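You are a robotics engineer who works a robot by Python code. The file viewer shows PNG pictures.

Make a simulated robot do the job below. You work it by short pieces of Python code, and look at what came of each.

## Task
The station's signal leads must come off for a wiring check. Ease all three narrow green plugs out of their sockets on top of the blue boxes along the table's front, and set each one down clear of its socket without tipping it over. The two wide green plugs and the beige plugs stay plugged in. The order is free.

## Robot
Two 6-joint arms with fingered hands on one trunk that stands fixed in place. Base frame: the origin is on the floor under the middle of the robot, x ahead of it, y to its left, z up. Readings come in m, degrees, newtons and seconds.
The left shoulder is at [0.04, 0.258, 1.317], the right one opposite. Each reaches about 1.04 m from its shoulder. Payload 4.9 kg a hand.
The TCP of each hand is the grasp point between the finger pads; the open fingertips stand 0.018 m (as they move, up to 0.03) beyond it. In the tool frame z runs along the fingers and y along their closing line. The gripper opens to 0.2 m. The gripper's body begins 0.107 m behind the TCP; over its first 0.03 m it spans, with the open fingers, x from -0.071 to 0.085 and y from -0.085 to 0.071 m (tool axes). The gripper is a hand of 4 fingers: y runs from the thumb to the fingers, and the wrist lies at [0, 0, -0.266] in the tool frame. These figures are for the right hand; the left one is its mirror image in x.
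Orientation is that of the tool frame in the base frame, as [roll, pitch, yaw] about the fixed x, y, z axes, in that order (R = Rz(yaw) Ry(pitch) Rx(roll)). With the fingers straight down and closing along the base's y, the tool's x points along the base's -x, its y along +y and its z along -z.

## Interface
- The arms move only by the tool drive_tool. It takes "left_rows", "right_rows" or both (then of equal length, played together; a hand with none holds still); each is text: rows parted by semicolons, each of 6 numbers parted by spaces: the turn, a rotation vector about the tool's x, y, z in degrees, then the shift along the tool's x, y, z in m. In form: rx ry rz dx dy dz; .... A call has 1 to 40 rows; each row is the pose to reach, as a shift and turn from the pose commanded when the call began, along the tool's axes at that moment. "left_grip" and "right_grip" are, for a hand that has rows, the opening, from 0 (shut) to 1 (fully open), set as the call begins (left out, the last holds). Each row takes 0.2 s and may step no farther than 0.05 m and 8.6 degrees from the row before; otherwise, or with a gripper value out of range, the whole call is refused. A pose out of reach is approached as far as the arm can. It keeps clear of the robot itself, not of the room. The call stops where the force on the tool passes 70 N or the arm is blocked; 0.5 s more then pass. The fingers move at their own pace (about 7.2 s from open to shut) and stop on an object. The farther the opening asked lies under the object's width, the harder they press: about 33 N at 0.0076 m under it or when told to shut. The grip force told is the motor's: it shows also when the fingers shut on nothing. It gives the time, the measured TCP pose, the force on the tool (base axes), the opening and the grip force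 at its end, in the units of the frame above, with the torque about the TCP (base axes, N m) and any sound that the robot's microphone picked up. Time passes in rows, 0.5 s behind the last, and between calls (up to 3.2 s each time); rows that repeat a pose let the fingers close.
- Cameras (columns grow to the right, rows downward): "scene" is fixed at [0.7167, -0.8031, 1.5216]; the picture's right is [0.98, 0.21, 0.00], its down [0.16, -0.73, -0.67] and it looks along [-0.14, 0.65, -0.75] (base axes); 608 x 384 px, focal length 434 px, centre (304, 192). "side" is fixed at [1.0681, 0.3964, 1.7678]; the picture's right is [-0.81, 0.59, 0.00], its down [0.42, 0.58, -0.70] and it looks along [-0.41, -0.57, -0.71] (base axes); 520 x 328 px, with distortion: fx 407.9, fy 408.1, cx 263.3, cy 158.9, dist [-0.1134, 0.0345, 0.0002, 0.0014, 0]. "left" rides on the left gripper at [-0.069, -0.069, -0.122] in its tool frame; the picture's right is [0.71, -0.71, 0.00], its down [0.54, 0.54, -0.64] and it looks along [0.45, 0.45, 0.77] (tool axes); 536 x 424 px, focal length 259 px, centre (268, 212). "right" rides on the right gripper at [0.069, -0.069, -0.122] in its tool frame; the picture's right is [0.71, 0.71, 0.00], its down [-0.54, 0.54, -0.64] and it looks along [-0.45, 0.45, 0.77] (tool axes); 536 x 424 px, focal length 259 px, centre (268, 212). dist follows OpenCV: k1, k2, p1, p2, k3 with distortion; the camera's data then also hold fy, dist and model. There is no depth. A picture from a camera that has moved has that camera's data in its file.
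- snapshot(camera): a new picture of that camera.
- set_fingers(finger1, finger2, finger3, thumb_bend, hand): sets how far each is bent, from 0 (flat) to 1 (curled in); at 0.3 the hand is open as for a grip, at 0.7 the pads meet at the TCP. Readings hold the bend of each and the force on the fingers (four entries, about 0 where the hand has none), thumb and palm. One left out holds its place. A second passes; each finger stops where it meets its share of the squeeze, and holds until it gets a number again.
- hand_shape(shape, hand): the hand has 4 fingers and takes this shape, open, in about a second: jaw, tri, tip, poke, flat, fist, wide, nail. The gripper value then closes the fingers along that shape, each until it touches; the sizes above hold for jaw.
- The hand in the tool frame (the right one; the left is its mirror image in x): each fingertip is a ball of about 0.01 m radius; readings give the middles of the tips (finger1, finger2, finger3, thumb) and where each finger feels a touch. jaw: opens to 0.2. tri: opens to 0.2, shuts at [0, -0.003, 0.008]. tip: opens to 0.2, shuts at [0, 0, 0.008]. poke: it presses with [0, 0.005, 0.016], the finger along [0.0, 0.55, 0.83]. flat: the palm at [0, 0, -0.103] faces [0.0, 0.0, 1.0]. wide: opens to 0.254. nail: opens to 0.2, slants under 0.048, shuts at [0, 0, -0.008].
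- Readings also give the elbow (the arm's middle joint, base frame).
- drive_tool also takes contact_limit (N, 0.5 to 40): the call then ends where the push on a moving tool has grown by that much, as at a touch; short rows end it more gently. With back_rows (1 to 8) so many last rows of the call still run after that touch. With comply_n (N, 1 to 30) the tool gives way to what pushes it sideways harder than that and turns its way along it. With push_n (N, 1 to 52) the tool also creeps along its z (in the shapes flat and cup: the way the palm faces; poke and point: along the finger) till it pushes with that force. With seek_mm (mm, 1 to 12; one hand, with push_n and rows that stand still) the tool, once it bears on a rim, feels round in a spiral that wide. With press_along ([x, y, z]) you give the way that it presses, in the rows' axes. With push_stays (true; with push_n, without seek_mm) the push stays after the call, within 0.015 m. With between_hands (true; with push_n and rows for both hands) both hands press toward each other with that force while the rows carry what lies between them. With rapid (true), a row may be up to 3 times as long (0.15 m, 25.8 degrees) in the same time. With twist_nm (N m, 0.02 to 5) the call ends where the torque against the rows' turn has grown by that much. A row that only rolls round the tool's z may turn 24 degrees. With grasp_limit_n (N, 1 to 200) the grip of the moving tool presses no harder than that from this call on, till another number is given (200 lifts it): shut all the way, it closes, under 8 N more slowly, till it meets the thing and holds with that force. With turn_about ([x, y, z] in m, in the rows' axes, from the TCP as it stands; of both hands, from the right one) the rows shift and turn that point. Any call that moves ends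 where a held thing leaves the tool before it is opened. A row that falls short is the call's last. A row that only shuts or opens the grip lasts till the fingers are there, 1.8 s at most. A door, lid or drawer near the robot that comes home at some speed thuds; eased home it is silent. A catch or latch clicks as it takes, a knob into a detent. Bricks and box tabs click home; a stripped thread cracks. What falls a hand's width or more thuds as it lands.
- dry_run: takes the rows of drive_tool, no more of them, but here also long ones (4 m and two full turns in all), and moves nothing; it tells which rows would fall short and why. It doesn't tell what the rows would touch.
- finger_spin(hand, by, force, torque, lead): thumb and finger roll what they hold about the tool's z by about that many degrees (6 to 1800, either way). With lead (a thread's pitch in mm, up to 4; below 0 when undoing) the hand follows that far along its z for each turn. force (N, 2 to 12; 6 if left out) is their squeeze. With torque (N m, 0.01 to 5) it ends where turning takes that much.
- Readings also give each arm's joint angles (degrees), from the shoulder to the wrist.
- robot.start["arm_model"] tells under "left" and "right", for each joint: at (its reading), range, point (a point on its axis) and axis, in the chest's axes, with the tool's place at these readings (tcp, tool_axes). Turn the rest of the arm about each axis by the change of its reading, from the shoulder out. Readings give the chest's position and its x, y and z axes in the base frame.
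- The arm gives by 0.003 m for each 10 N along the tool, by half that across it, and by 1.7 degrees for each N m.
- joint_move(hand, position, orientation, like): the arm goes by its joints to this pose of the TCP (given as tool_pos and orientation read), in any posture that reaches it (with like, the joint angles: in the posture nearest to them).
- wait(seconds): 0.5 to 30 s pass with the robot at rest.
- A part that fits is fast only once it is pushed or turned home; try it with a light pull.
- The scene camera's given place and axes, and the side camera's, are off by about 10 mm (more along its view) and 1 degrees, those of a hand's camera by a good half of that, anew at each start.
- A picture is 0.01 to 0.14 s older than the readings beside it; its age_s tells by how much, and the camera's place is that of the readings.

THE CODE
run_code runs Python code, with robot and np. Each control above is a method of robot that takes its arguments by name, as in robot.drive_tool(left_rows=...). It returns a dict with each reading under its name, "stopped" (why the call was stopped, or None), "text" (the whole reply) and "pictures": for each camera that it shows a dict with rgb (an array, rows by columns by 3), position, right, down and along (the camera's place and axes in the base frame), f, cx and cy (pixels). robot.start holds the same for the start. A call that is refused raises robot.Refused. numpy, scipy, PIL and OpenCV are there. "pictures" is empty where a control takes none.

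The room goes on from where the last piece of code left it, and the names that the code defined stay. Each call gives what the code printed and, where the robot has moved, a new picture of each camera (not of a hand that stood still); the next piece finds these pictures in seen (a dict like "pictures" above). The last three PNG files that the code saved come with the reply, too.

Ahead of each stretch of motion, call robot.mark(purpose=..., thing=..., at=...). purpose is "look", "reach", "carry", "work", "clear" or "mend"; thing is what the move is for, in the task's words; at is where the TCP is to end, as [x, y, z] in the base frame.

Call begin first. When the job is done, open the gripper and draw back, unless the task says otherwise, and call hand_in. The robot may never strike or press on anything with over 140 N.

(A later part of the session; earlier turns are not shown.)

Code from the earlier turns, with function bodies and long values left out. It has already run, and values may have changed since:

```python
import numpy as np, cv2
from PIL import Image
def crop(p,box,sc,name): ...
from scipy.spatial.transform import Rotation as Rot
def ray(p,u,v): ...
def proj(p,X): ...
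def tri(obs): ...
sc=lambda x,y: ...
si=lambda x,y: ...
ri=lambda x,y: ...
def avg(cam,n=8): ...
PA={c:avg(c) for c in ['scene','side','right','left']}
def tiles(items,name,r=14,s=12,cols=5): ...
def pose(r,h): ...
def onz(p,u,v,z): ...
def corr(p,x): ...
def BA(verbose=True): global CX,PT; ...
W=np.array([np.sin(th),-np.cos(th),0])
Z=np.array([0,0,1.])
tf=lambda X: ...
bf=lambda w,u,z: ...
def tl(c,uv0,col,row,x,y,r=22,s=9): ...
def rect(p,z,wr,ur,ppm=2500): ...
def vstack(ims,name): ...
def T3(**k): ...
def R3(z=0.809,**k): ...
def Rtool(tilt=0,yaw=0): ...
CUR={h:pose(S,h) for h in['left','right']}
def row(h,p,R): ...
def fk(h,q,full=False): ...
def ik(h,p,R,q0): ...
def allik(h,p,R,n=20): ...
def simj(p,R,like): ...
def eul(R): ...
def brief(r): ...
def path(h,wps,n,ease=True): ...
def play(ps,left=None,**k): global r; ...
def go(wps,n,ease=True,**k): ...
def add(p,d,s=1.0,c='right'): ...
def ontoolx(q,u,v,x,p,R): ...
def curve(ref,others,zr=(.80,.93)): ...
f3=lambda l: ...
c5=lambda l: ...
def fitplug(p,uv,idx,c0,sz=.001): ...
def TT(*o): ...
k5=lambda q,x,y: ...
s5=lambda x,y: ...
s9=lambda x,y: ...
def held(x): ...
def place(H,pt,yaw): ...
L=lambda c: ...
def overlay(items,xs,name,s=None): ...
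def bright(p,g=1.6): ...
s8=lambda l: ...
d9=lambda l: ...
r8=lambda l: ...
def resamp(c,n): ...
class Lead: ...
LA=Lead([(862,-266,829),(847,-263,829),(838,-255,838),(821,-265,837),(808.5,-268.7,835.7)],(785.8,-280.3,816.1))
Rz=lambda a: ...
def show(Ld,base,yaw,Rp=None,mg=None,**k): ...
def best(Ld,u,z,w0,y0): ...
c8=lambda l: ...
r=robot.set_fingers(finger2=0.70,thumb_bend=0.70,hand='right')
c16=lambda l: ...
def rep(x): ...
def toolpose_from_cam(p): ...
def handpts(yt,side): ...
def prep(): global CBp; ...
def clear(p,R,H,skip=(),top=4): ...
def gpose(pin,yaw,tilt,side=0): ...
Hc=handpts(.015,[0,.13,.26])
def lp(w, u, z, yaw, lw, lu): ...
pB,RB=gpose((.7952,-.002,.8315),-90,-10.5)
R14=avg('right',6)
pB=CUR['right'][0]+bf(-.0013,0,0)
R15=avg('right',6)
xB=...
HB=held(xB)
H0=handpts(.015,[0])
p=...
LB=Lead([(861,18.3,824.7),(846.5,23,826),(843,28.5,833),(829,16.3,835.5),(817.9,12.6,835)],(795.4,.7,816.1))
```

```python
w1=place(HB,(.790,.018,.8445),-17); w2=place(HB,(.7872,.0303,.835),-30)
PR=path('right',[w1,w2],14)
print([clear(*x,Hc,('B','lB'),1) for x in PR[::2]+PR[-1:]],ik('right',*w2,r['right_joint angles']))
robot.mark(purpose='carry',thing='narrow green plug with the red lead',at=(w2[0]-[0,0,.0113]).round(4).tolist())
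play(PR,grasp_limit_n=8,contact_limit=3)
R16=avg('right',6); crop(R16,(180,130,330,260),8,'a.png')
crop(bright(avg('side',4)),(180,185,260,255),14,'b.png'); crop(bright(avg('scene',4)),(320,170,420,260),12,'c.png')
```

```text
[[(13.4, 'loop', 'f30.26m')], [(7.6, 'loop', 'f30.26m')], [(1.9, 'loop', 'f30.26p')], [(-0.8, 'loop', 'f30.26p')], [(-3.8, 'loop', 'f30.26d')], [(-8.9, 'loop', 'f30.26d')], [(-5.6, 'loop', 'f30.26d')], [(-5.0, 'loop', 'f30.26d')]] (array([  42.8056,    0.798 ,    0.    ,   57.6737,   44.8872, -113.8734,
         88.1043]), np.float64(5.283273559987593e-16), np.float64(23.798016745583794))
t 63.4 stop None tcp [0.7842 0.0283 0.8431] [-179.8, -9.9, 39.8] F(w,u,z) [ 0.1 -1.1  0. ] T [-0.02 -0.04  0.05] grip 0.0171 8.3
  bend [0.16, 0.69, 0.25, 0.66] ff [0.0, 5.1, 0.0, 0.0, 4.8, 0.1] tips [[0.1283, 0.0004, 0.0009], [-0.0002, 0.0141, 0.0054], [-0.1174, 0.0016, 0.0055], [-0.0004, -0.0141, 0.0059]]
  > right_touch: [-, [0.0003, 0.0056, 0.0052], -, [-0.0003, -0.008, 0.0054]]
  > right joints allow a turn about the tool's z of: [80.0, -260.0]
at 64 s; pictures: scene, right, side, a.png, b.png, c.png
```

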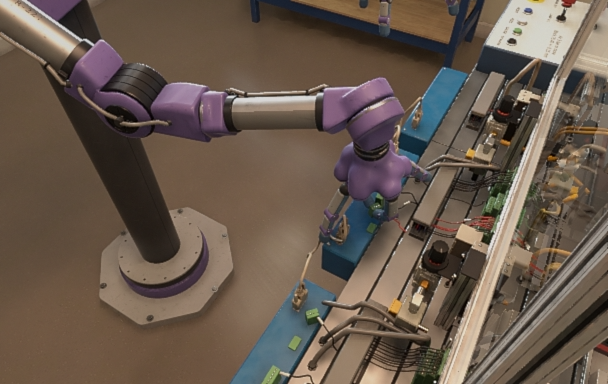

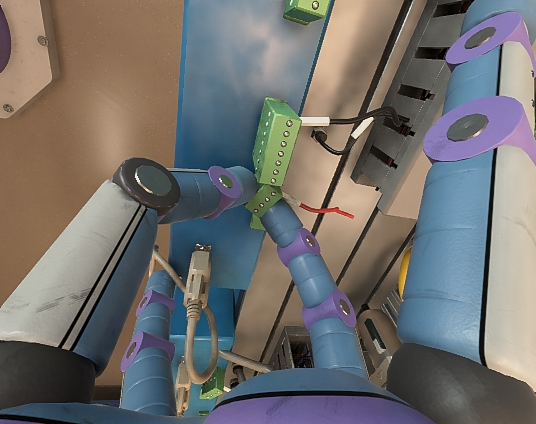

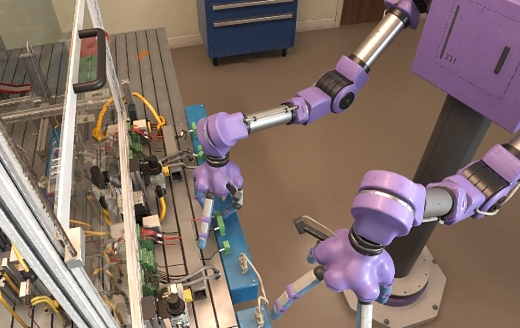

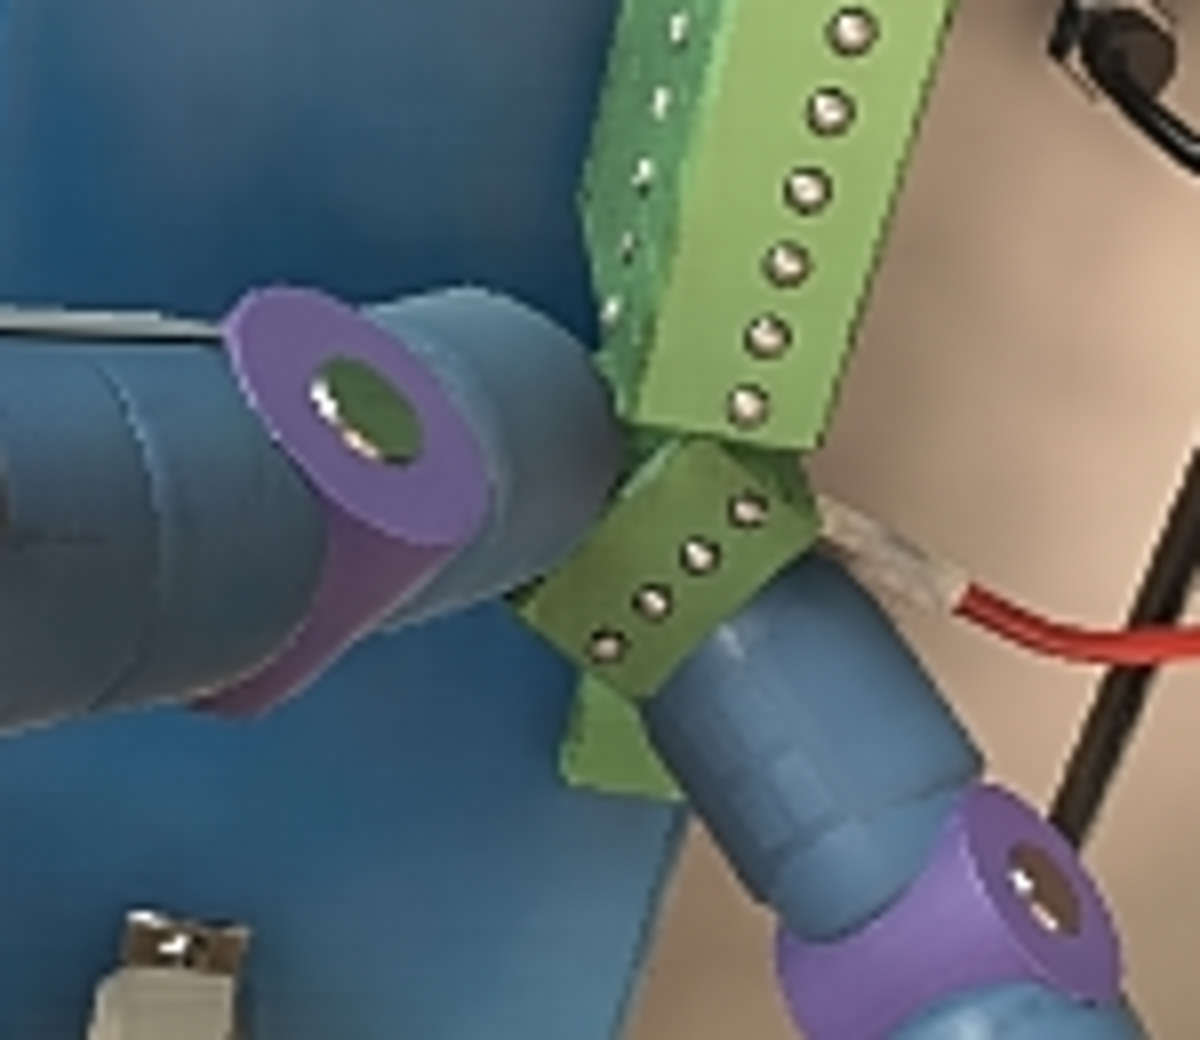

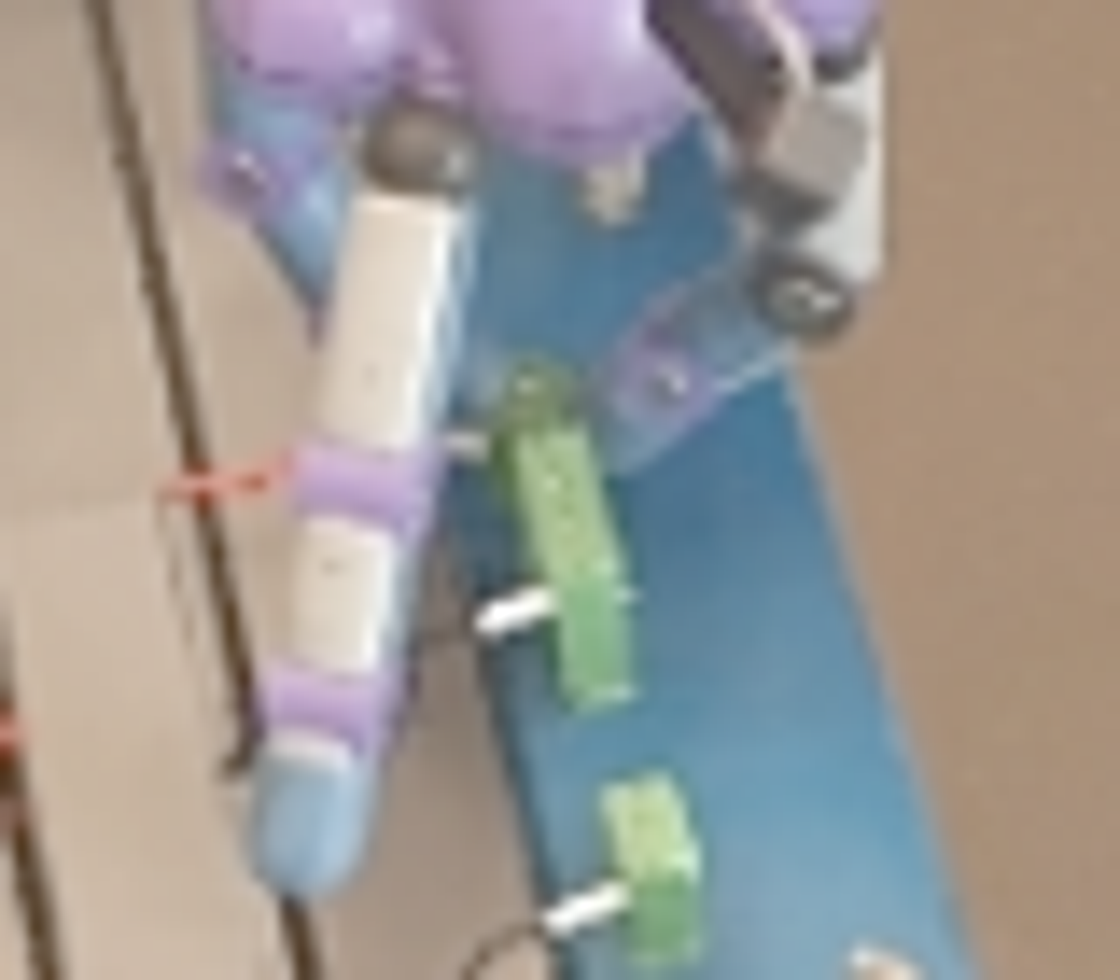

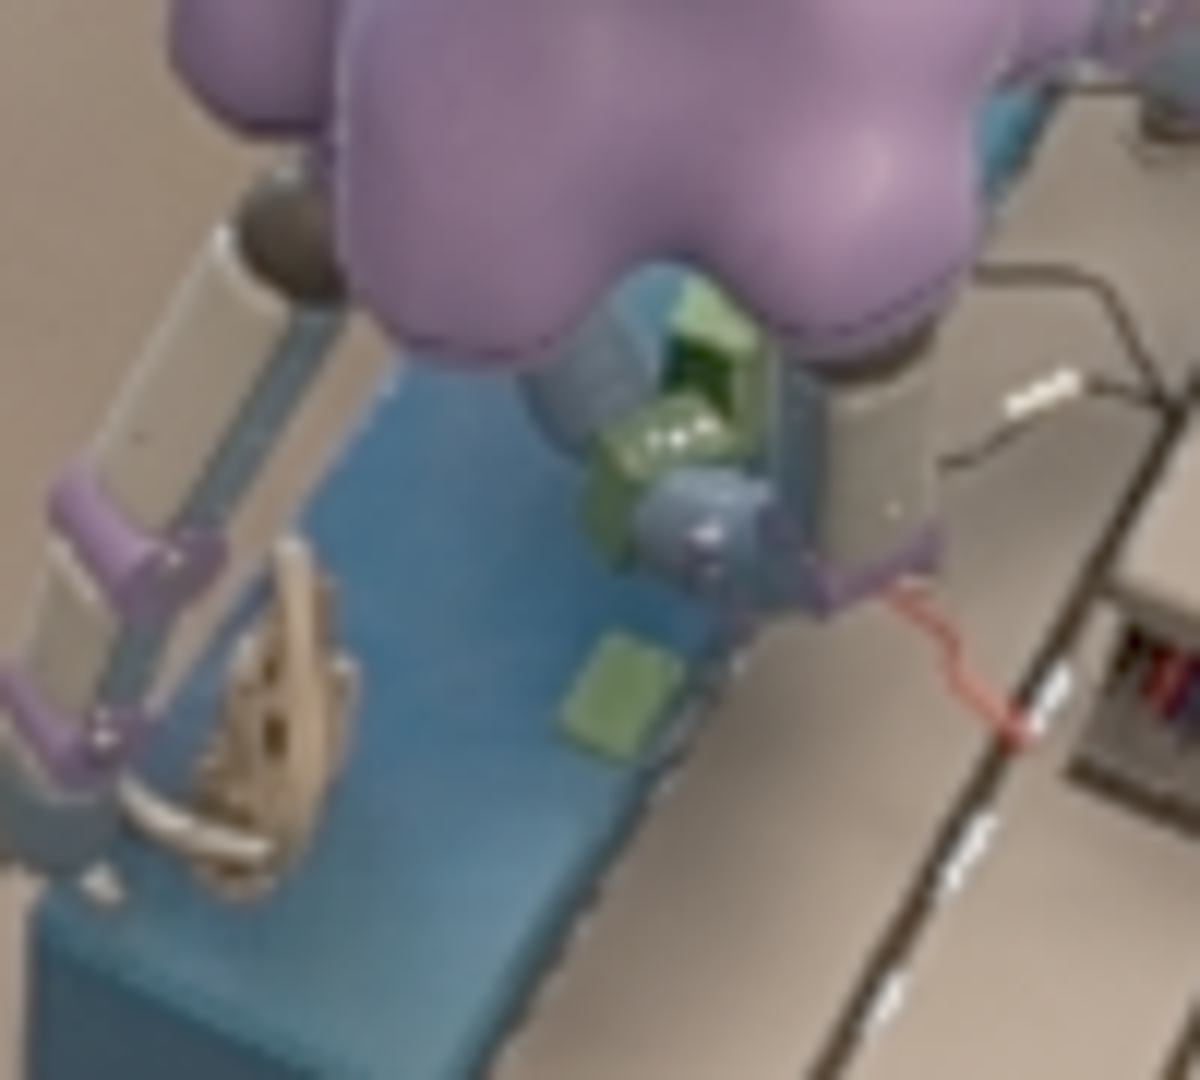

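```python
x16=fitplug(R16,c8([(512,612),(696,424),(822,526),(637,704)]),[0,1,2,3],np.array([.787,.03,.835])); rep(x16)
q16=corr(R16,CX['right'])
for uv in [(628,422),(818,448)]: print('W2 corner',tf(onz(q16,*c8([uv])[0],.8528)))
print('box front',tf(onz(q16,176,150,.809)),tf(onz(q16,170,235,.809)),'duct',tf(onz(q16,378,212,.85)),tf(onz(q16,420,110,.85)),'sock',tf(onz(q16,*c8([(566,785)])[0],.8125)))
def handnow(r):
    P=[];Rr=[];N=[]; ft=np.array(r['right_fingertips'])
    for n,b in (('f1',r['right_bend'][0]),('f3',r['right_bend'][2])):
        a=handpts(.0141,[.13]); c=handpts(.0141,[.26]); t=(b-.13)/.13; m=np.array([k.startswith(n) for k in a[2]])
        P+=list((a[0]*(1-t)+c[0]*t)[m]); Rr+=list(a[1][m]); N+=[n]*m.sum()
    a=handpts(.0141,[]); return np.r_[P,a[0]],np.r_[Rr,a[1]],N+a[2]
Hn=handnow(r)
def placeE(pt,y,e):
    p,R=place(HB,pt,y); ax=Rot.from_rotvec(Z*np.radians(y)).apply(W); E=Rot.from_rotvec(ax*np.radians(e)).as_matrix(); c=bf(*pt); return c+E@(p-c)+[0,0,abs(e)*.00018],E@R
print('now',clear(*pose(r,'right'),Hn,('B','lB')),tf(w2[0]))
for y in (-33,-35,-37):
  for e in (0,3,6): print(y,e,clear(*placeE((.787,.0305,.8237),y,e),Hn,('B','lB')))
```

```text
pinch pt [0.785  0.0306 0.8348] rot about w,u,z [  0.   -0.1 -29.7] [-0.5  0.1  0.1 -0.   0.2  0.   0.2 -0.1 -0.2]
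yaw, lean along, lean across [-29.7   0.1  -0.1] foot [0.785  0.0306 0.8203]
  tip in plug frame [ 0.0146 -0.0019  0.0029]
  tip in plug frame [-0.0136 -0.0016  0.0025]
W2 corner [0.778  0.0458 0.8528]
W2 corner [0.7914 0.0462 0.8528]
box front [0.7279 0.0388 0.809 ] [ 0.7272 -0.0316  0.809 ] duct [0.8573 0.0384 0.85  ] [0.8505 0.0994 0.85  ] sock [ 0.7881 -0.0127  0.8125]
now [(-4.9, 'loop', 'f3'), (0.1, 'box2', 'f3'), (1.9, 'W2', 'thd'), (6.9, 'bg2', 'f3')] [0.7849 0.0278 0.8438]
-33 0 [(-0.9, 'duct2', 'f1'), (-0.8, 'loop', 'f3'), (-0.2, 'box2', 'f3'), (1.1, 'W2', 'thd')]
-33 3 [(-1.1, 'box2', 'f3'), (-0.4, 'loop', 'f3'), (1.1, 'W2', 'thd'), (4.3, 'duct2', 'f1')]
-33 6 [(-1.9, 'box2', 'f3'), (-0.3, 'loop', 'f3'), (1.2, 'W2', 'thd'), (9.6, 'bg2', 'f3')]
-35 0 [(-3.9, 'duct2', 'f1'), (0.5, 'W2', 'thd'), (3.1, 'box2', 'f3'), (3.1, 'loop', 'f3')]
-35 3 [(0.6, 'W2', 'thd'), (2.2, 'box2', 'f3'), (2.3, 'duct2', 'f1'), (3.3, 'loop', 'f3')]
-35 6 [(0.6, 'W2', 'thd'), (1.4, 'box2', 'f3'), (3.4, 'loop', 'f3'), (9.0, 'duct2', 'f1')]
-37 0 [(-5.8, 'duct2', 'f1'), (0.0, 'W2', 'thd'), (5.6, 'box2', 'f2d'), (7.1, 'loop', 'f3')]
-37 3 [(0.1, 'W2', 'thd'), (1.1, 'duct2', 'f1'), (5.5, 'box2', 'f3'), (7.1, 'loop', 'f3')]
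-37 6 [(0.1, 'W2', 'thd'), (4.6, 'box2', 'f3'), (7.2, 'loop', 'f3'), (8.1, 'duct2', 'f1')]
at 64 s; pictures: none, as the robot has not moved
```

```python
w3=placeE((.7878,.0297,.8325),-37,5); w4=placeE((.7878,.0297,.8205),-37,5)
PR=path('right',[w3],4); sv=CUR['right']; CUR['right']=w3; PR+=path('right',[w4],14,ease=False); CUR['right']=sv
play(PR,contact_limit=2)
R17=avg('right',6); crop(bright(R17,1.3),(180,130,330,260),8,'a.png')
crop(bright(avg('scene',4)),(320,170,420,260),12,'c.png')
```

```text
t 65.9 stop stopped in row 8 (right hand): the force on the tool changed by as much as was asked; the commanded pose now lies on the row's line, as far along as the tool got tcp [0.7846 0.0273 0.8418] [-179.9, -14.9, 32.6] F(w,u,z) [0.7 0.2 1.7] T [-0.09  0.1  -0.01] grip 0.0171 7.9
  bend [0.16, 0.69, 0.25, 0.66] ff [0.0, 5.2, 0.0, 0.0, 5.0, 0.1] tips [[0.1295, 0.0003, 0.0003], [-0.0002, 0.0141, 0.0054], [-0.1175, 0.0002, 0.0045], [-0.0004, -0.0141, 0.0059]]
  > right_touch: [-, [-0.0002, 0.0063, 0.0065], -, [-0.0002, -0.0085, 0.0062]]
  > right joints allow a turn about the tool's z of: [80.0, -260.0]
  > stopped in row 8 (right hand): the force on the tool changed by as much as was asked; the commanded pose now lies on the row's line, as far along as the tool got
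at 66 s; pictures: scene, right, side, a.png, c.png
```

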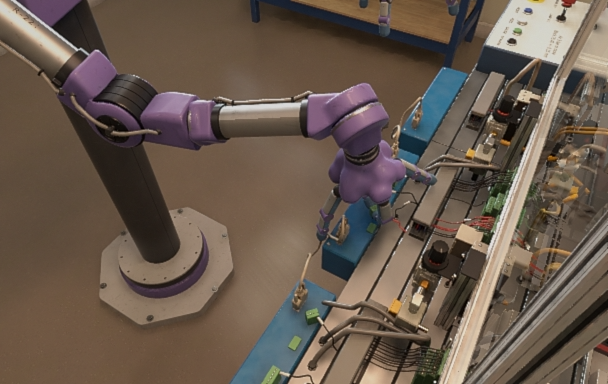

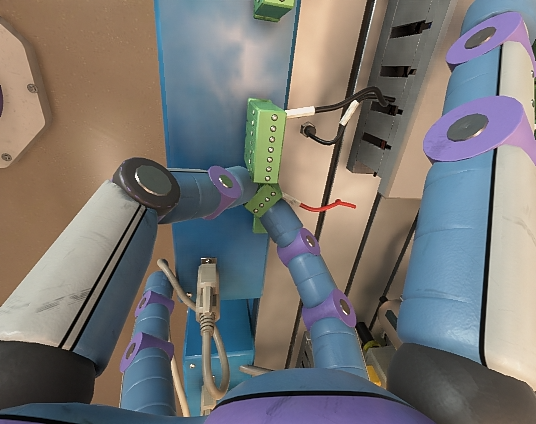

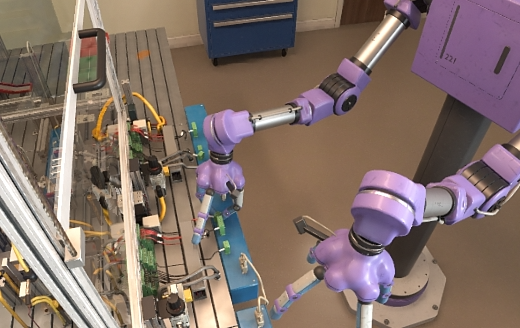

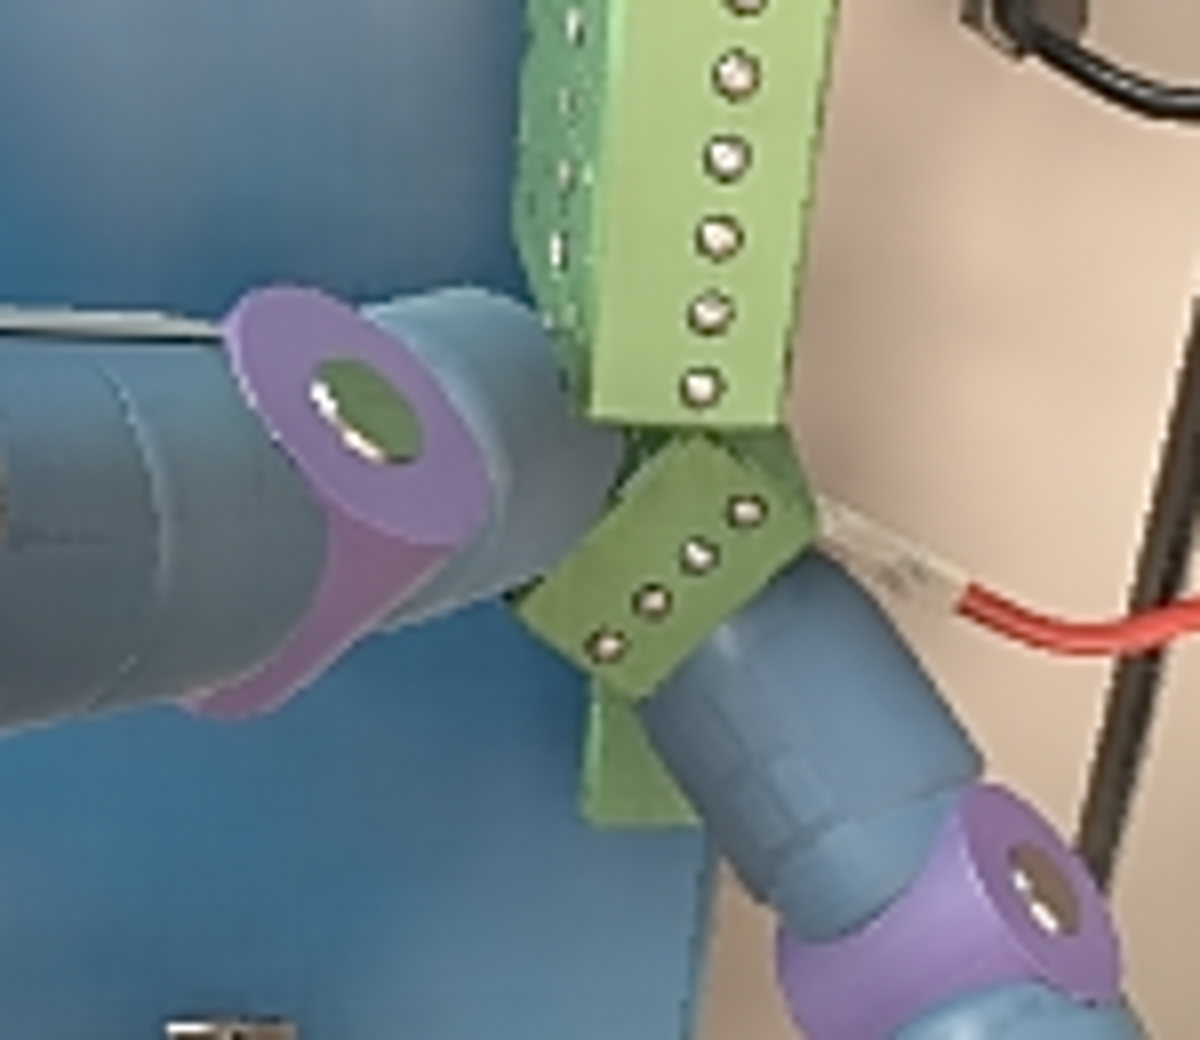

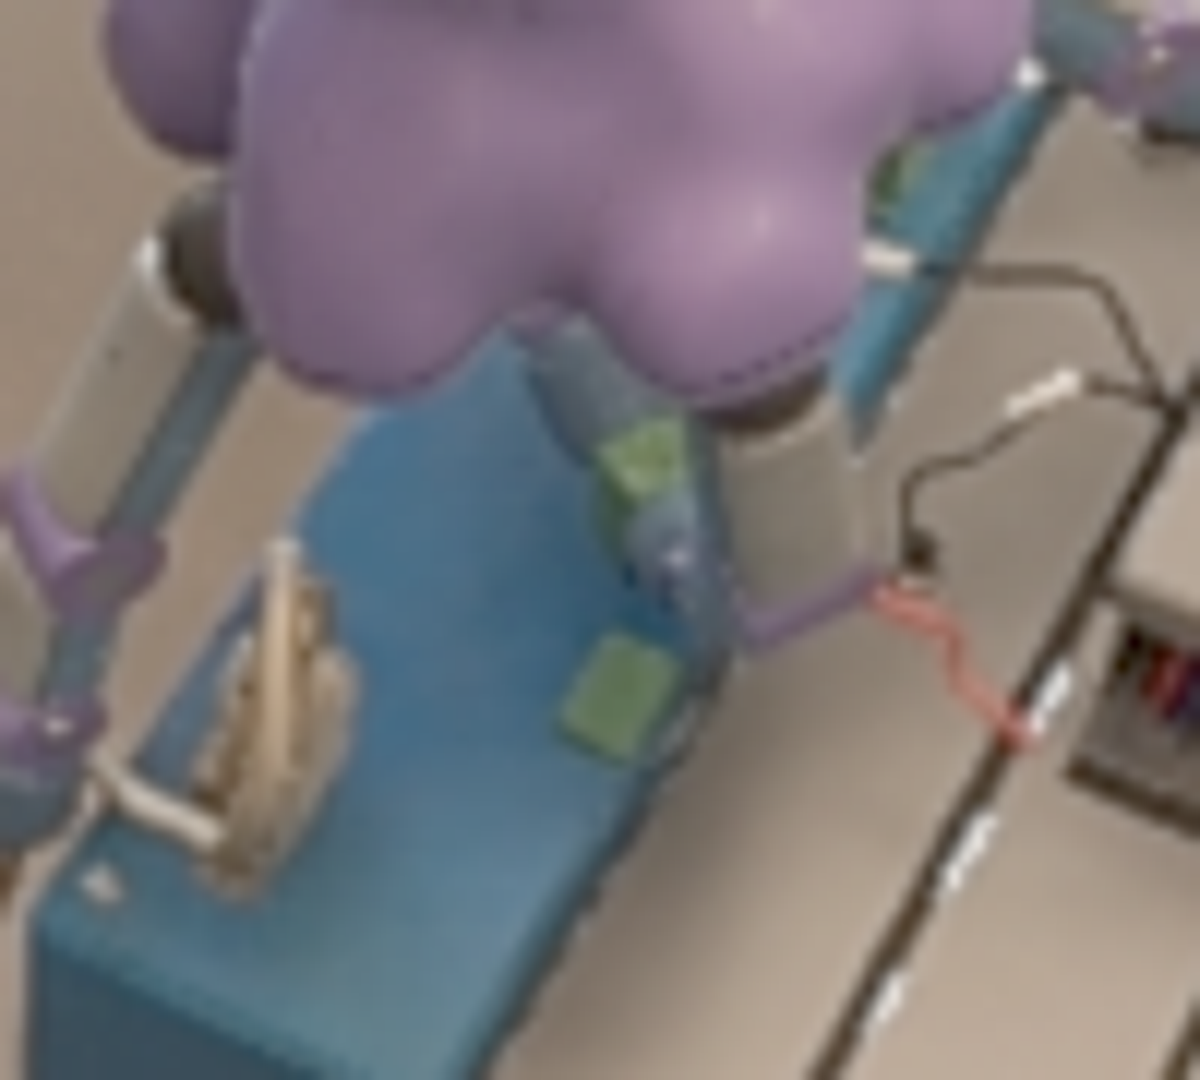

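```python
a=[Image.fromarray(bright(p,1.3)['rgb']).crop((110,220,270,424)).resize((800,1020),Image.BICUBIC) for p in (R16,R17)]
o=Image.new('RGB',(1600,1020)); o.paste(a[0],(0,0)); o.paste(a[1],(800,0)); o.save('a.png')
S17=avg('scene',6); D17=avg('side',6)
a=[Image.fromarray(bright(p,1.4)['rgb']).crop((280,195,370,325)).resize((810,1170),Image.BICUBIC) for p in (PA['scene'],S17)]
o=Image.new('RGB',(1620,1170)); o.paste(a[0],(0,0)); o.paste(a[1],(810,0)); o.save('b.png')
p,R=pose(r,'right'); print([tf(p+R@v) for v in r['right_fingertips']])
```

```text
[array([0.8618, 0.1259, 0.8748]), array([0.7965, 0.0196, 0.8365]), array([ 0.7157, -0.0615,  0.8072]), array([0.7742, 0.0368, 0.836 ])]
at 66 s; pictures: a.png, b.png
```

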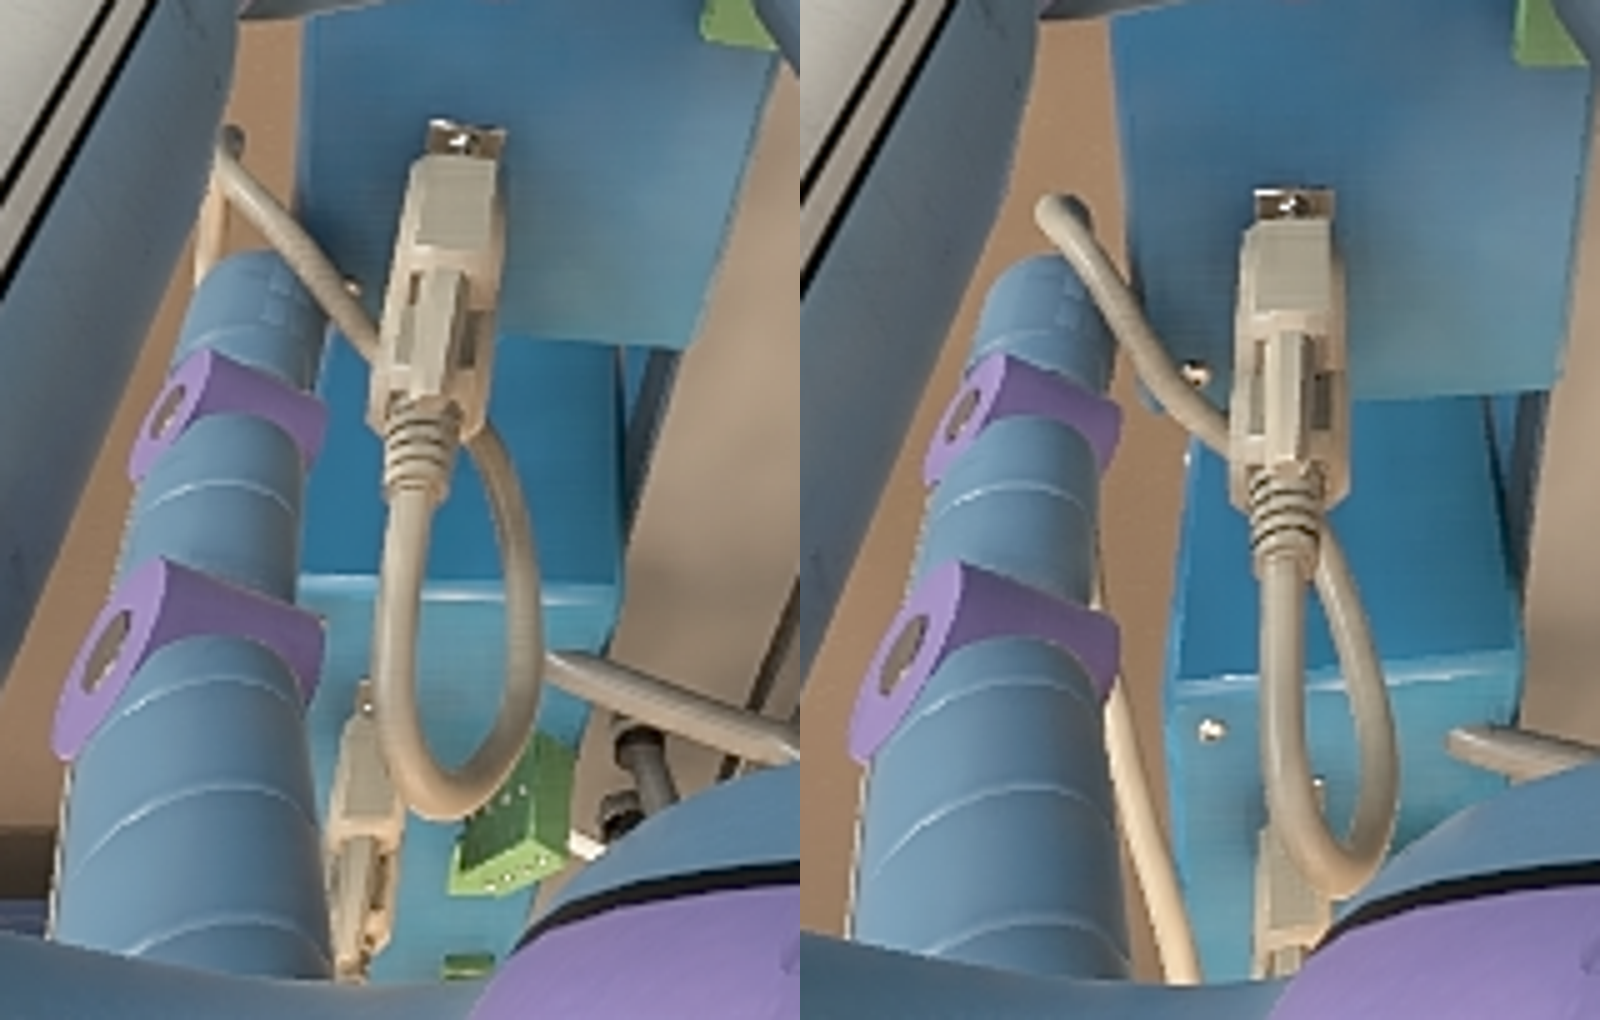

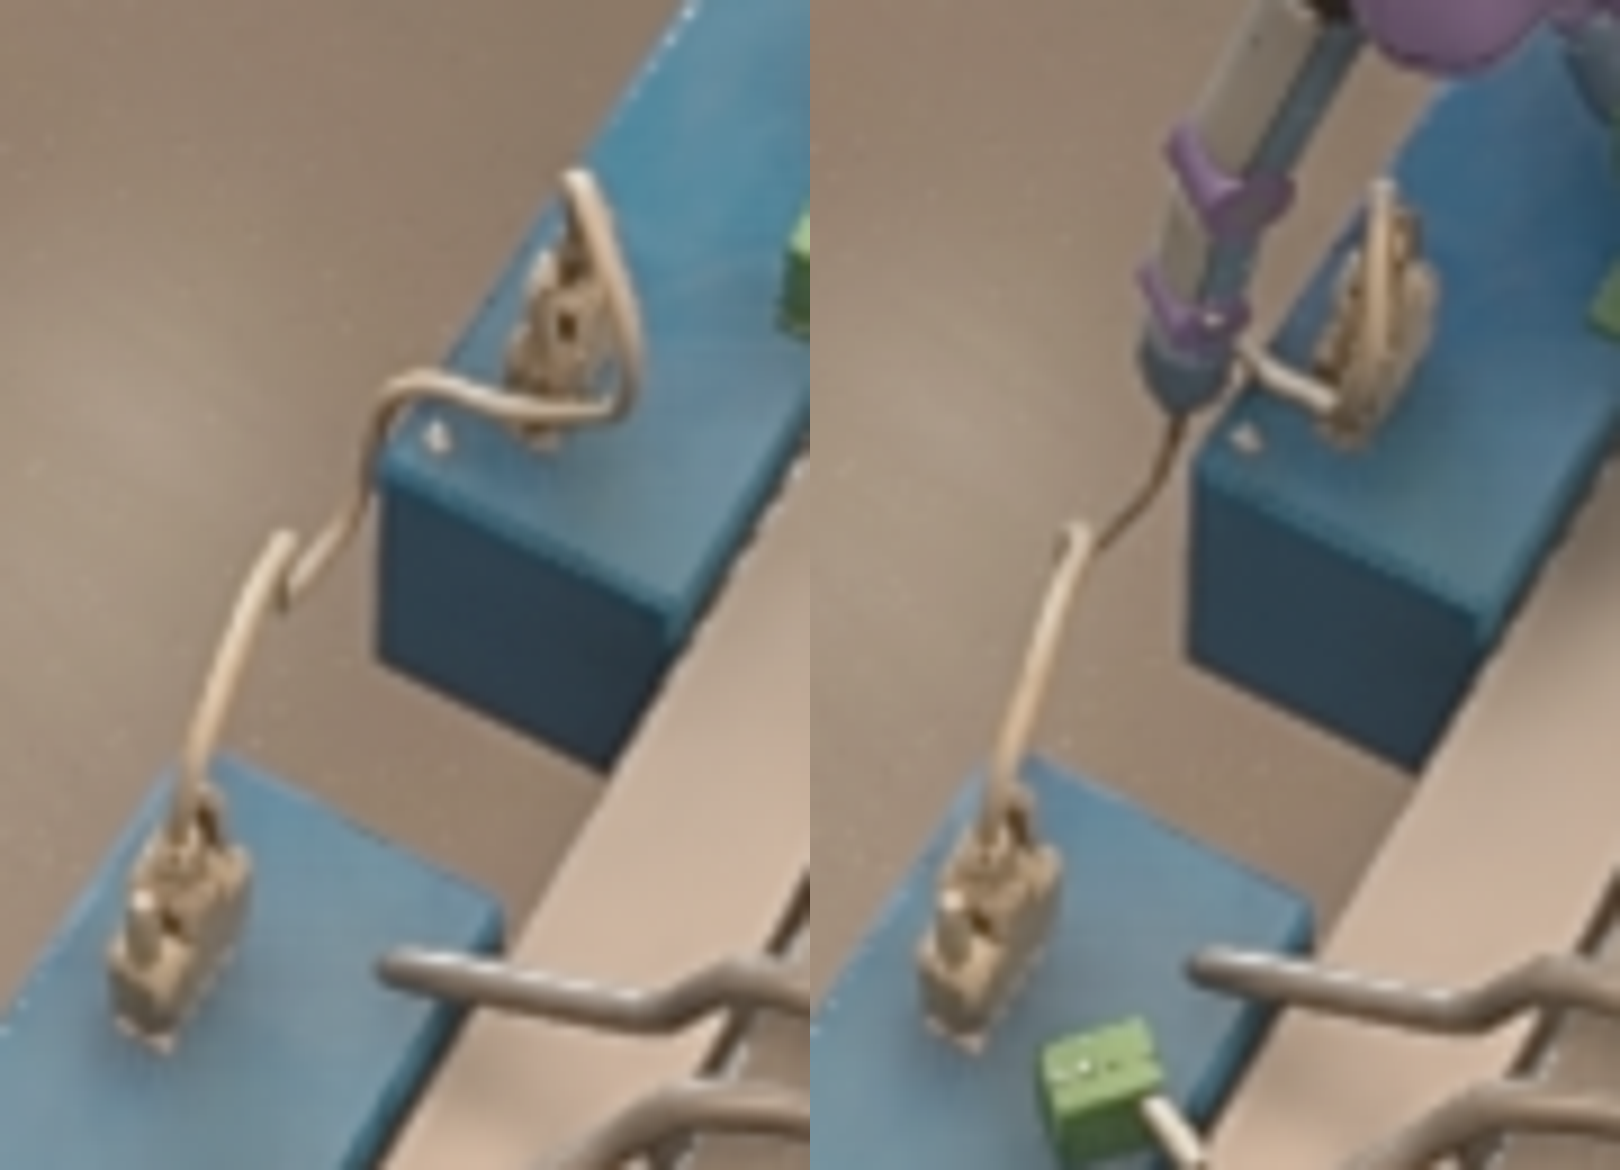

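```python
p,R=pose(r,'right'); CUR['right']=(np.r_[w3[0][:2],p[2]],w3[1])
w5=placeE((.7885,.0295,.838),-37,-1.5)
robot.mark(purpose='mend',thing='narrow green plug with the red lead',at=w5[0].round(4).tolist())
go([w5],6,contact_limit=4)
R18=avg('right',4); S18=avg('scene',4)
a=[Image.fromarray(bright(R18,1.3)['rgb']).crop((110,220,270,424)).resize((800,1020),Image.BICUBIC),Image.fromarray(bright(S18,1.4)['rgb']).crop((280,195,370,308)).resize((810,1017),Image.BICUBIC)]
o=Image.new('RGB',(1610,1020)); o.paste(a[0],(0,0)); o.paste(a[1],(800,0)); o.save('a.png')
```

```text
t 67.6 stop None tcp [0.786  0.028  0.8466] [-179.5, -8.7, 32.8] F(w,u,z) [ 1.  -0.3 -0.6] T [-0.04 -0.03  0.06] grip 0.0171 7.4
  bend [0.16, 0.69, 0.25, 0.66] ff [0.0, 5.1, 0.0, 0.0, 5.2, 0.0] tips [[0.1295, 0.0003, 0.0003], [-0.0002, 0.0141, 0.0054], [-0.1171, -0.0005, 0.0062], [-0.0004, -0.0141, 0.0059]]
  > right_touch: [-, [-0.0003, 0.0061, 0.0065], -, [0.001, -0.0077, 0.0065]]
  > right joints allow a turn about the tool's z of: [70.0, -260.0]
at 68 s; pictures: scene, right, side, a.png
```

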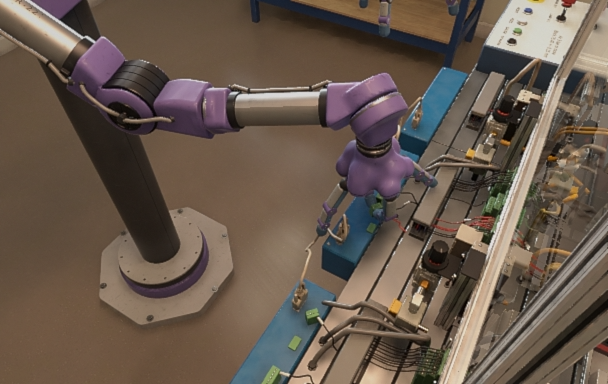

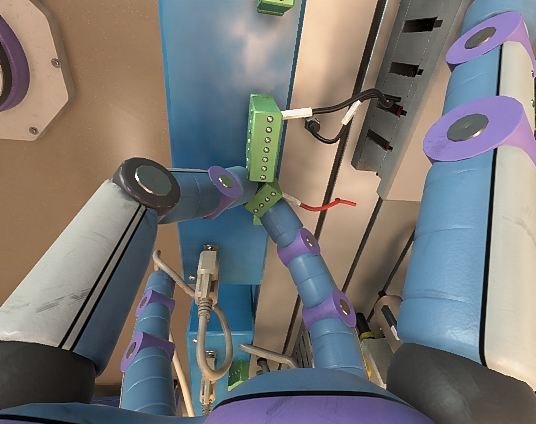

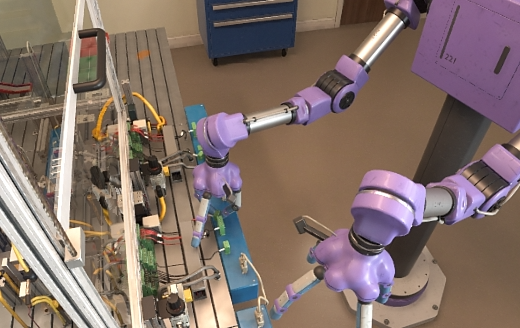

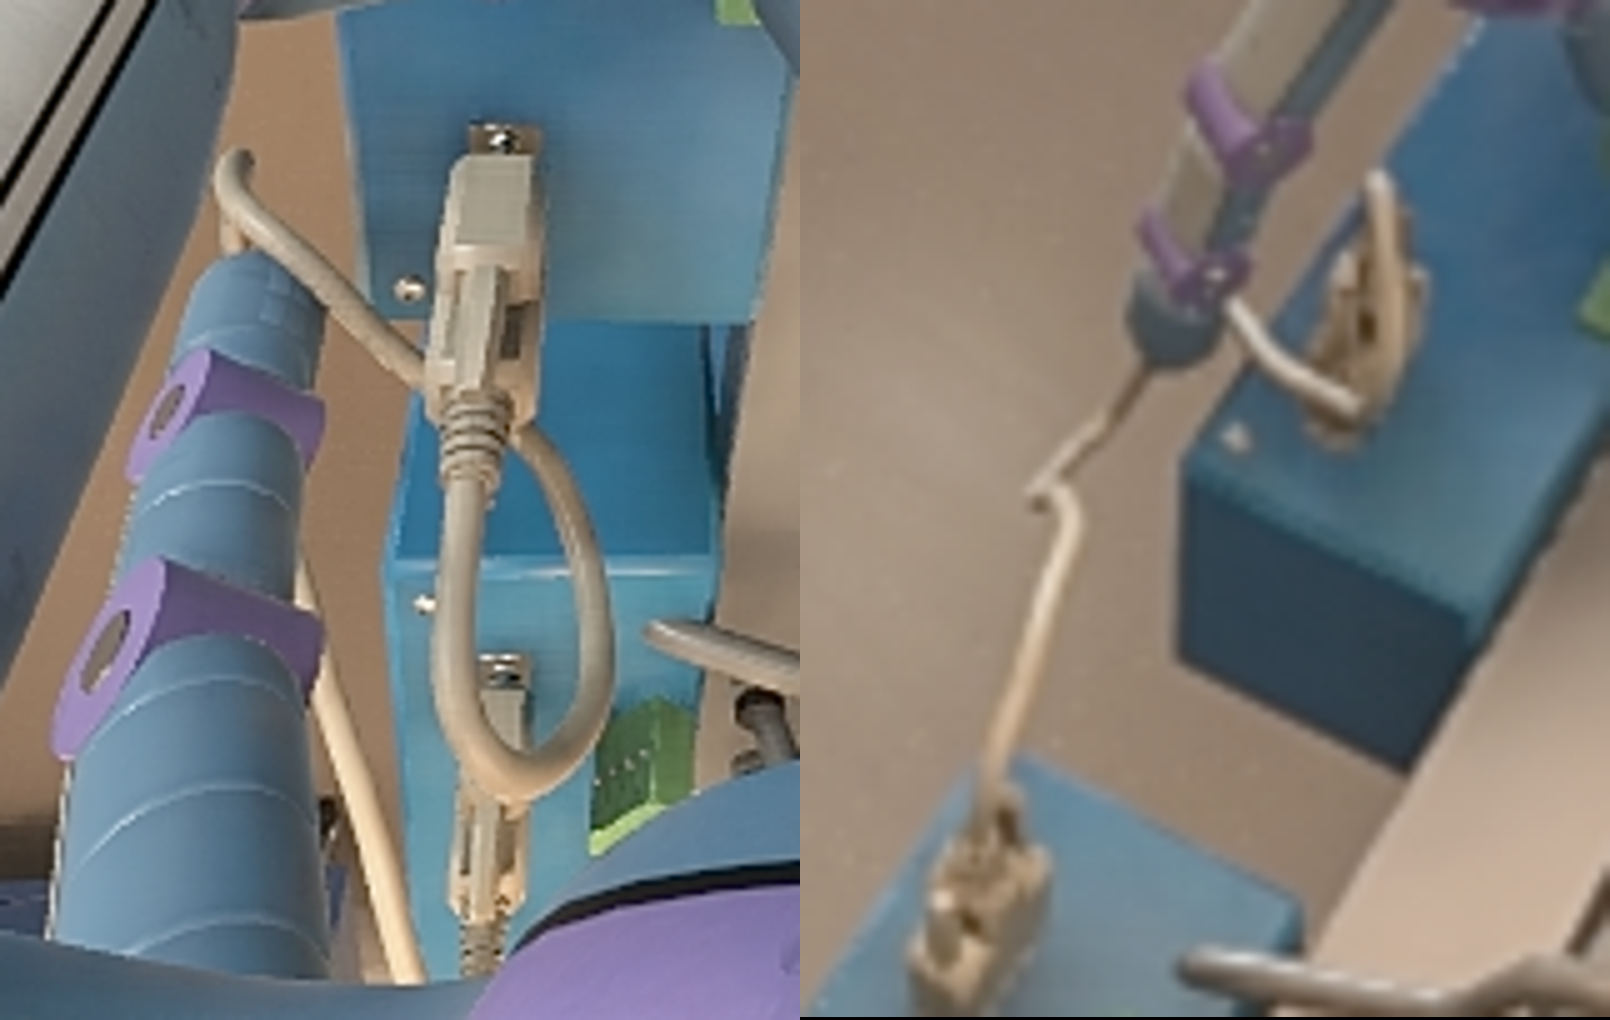

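```python
w3=placeE((.7872,.0285,.834),-41,5); w4=placeE((.7872,.0285,.8228),-41,5)
print(clear(*w4,Hn,('B','lB','loop')),tf(w4[0]))
robot.mark(purpose='carry',thing='narrow green plug with the red lead',at=w4[0].round(4).tolist())
PR=path('right',[placeE((.7878,.0285,.8365),-40.5,1),w3],6); sv=CUR['right']; CUR['right']=w3; PR+=path('right',[w4],12,ease=False); CUR['right']=sv
play(PR,contact_limit=3)
R19=avg('right',6); crop(bright(R19,1.3),(180,130,330,260),8,'a.png')
S19=avg('scene',4)
a=[Image.fromarray(bright(R19,1.3)['rgb']).crop((110,220,270,424)).resize((800,1020),Image.BICUBIC),Image.fromarray(bright(S19,1.4)['rgb']).crop((280,195,370,308)).resize((810,1017),Image.BICUBIC)]
o=Image.new('RGB',(1610,1020)); o.paste(a[0],(0,0)); o.paste(a[1],(800,0)); o.save('b.png')
```

```text
[(0.8, 'W2', 'thd'), (4.6, 'duct2', 'f1'), (5.4, 'box2', 'f2d'), (21.1, 'bg2', 'f3')] [0.784  0.0259 0.8322]
t 71.9 stop stopped in row 18 (right hand): the force on the tool changed by as much as was asked; the commanded pose now lies on the row's line, as far along as the tool got tcp [0.7845 0.0257 0.8341] [-179.9, -14.9, 28.8] F(w,u,z) [-0.8 -1.4  1.7] T [-0.06  0.05  0.04] grip 0.0165 8.1
  bend [0.16, 0.7, 0.25, 0.66] ff [0.0, 5.3, 0.1, 0.0, 5.3, 0.1] tips [[0.1295, 0.0003, 0.0003], [-0.0002, 0.0141, 0.0054], [-0.1171, -0.0005, 0.0062], [-0.0004, -0.0141, 0.0059]]
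  > right_touch: [-, [-0.0007, 0.0061, 0.0064], -, [0.0003, -0.0076, 0.006]]
  > right joints allow a turn about the tool's z of: [70.0, -260.0]
  > stopped in row 18 (right hand): the force on the tool changed by as much as was asked; the commanded pose now lies on the row's line, as far along as the tool got
at 72 s; pictures: scene, right, side, a.png, b.png
```

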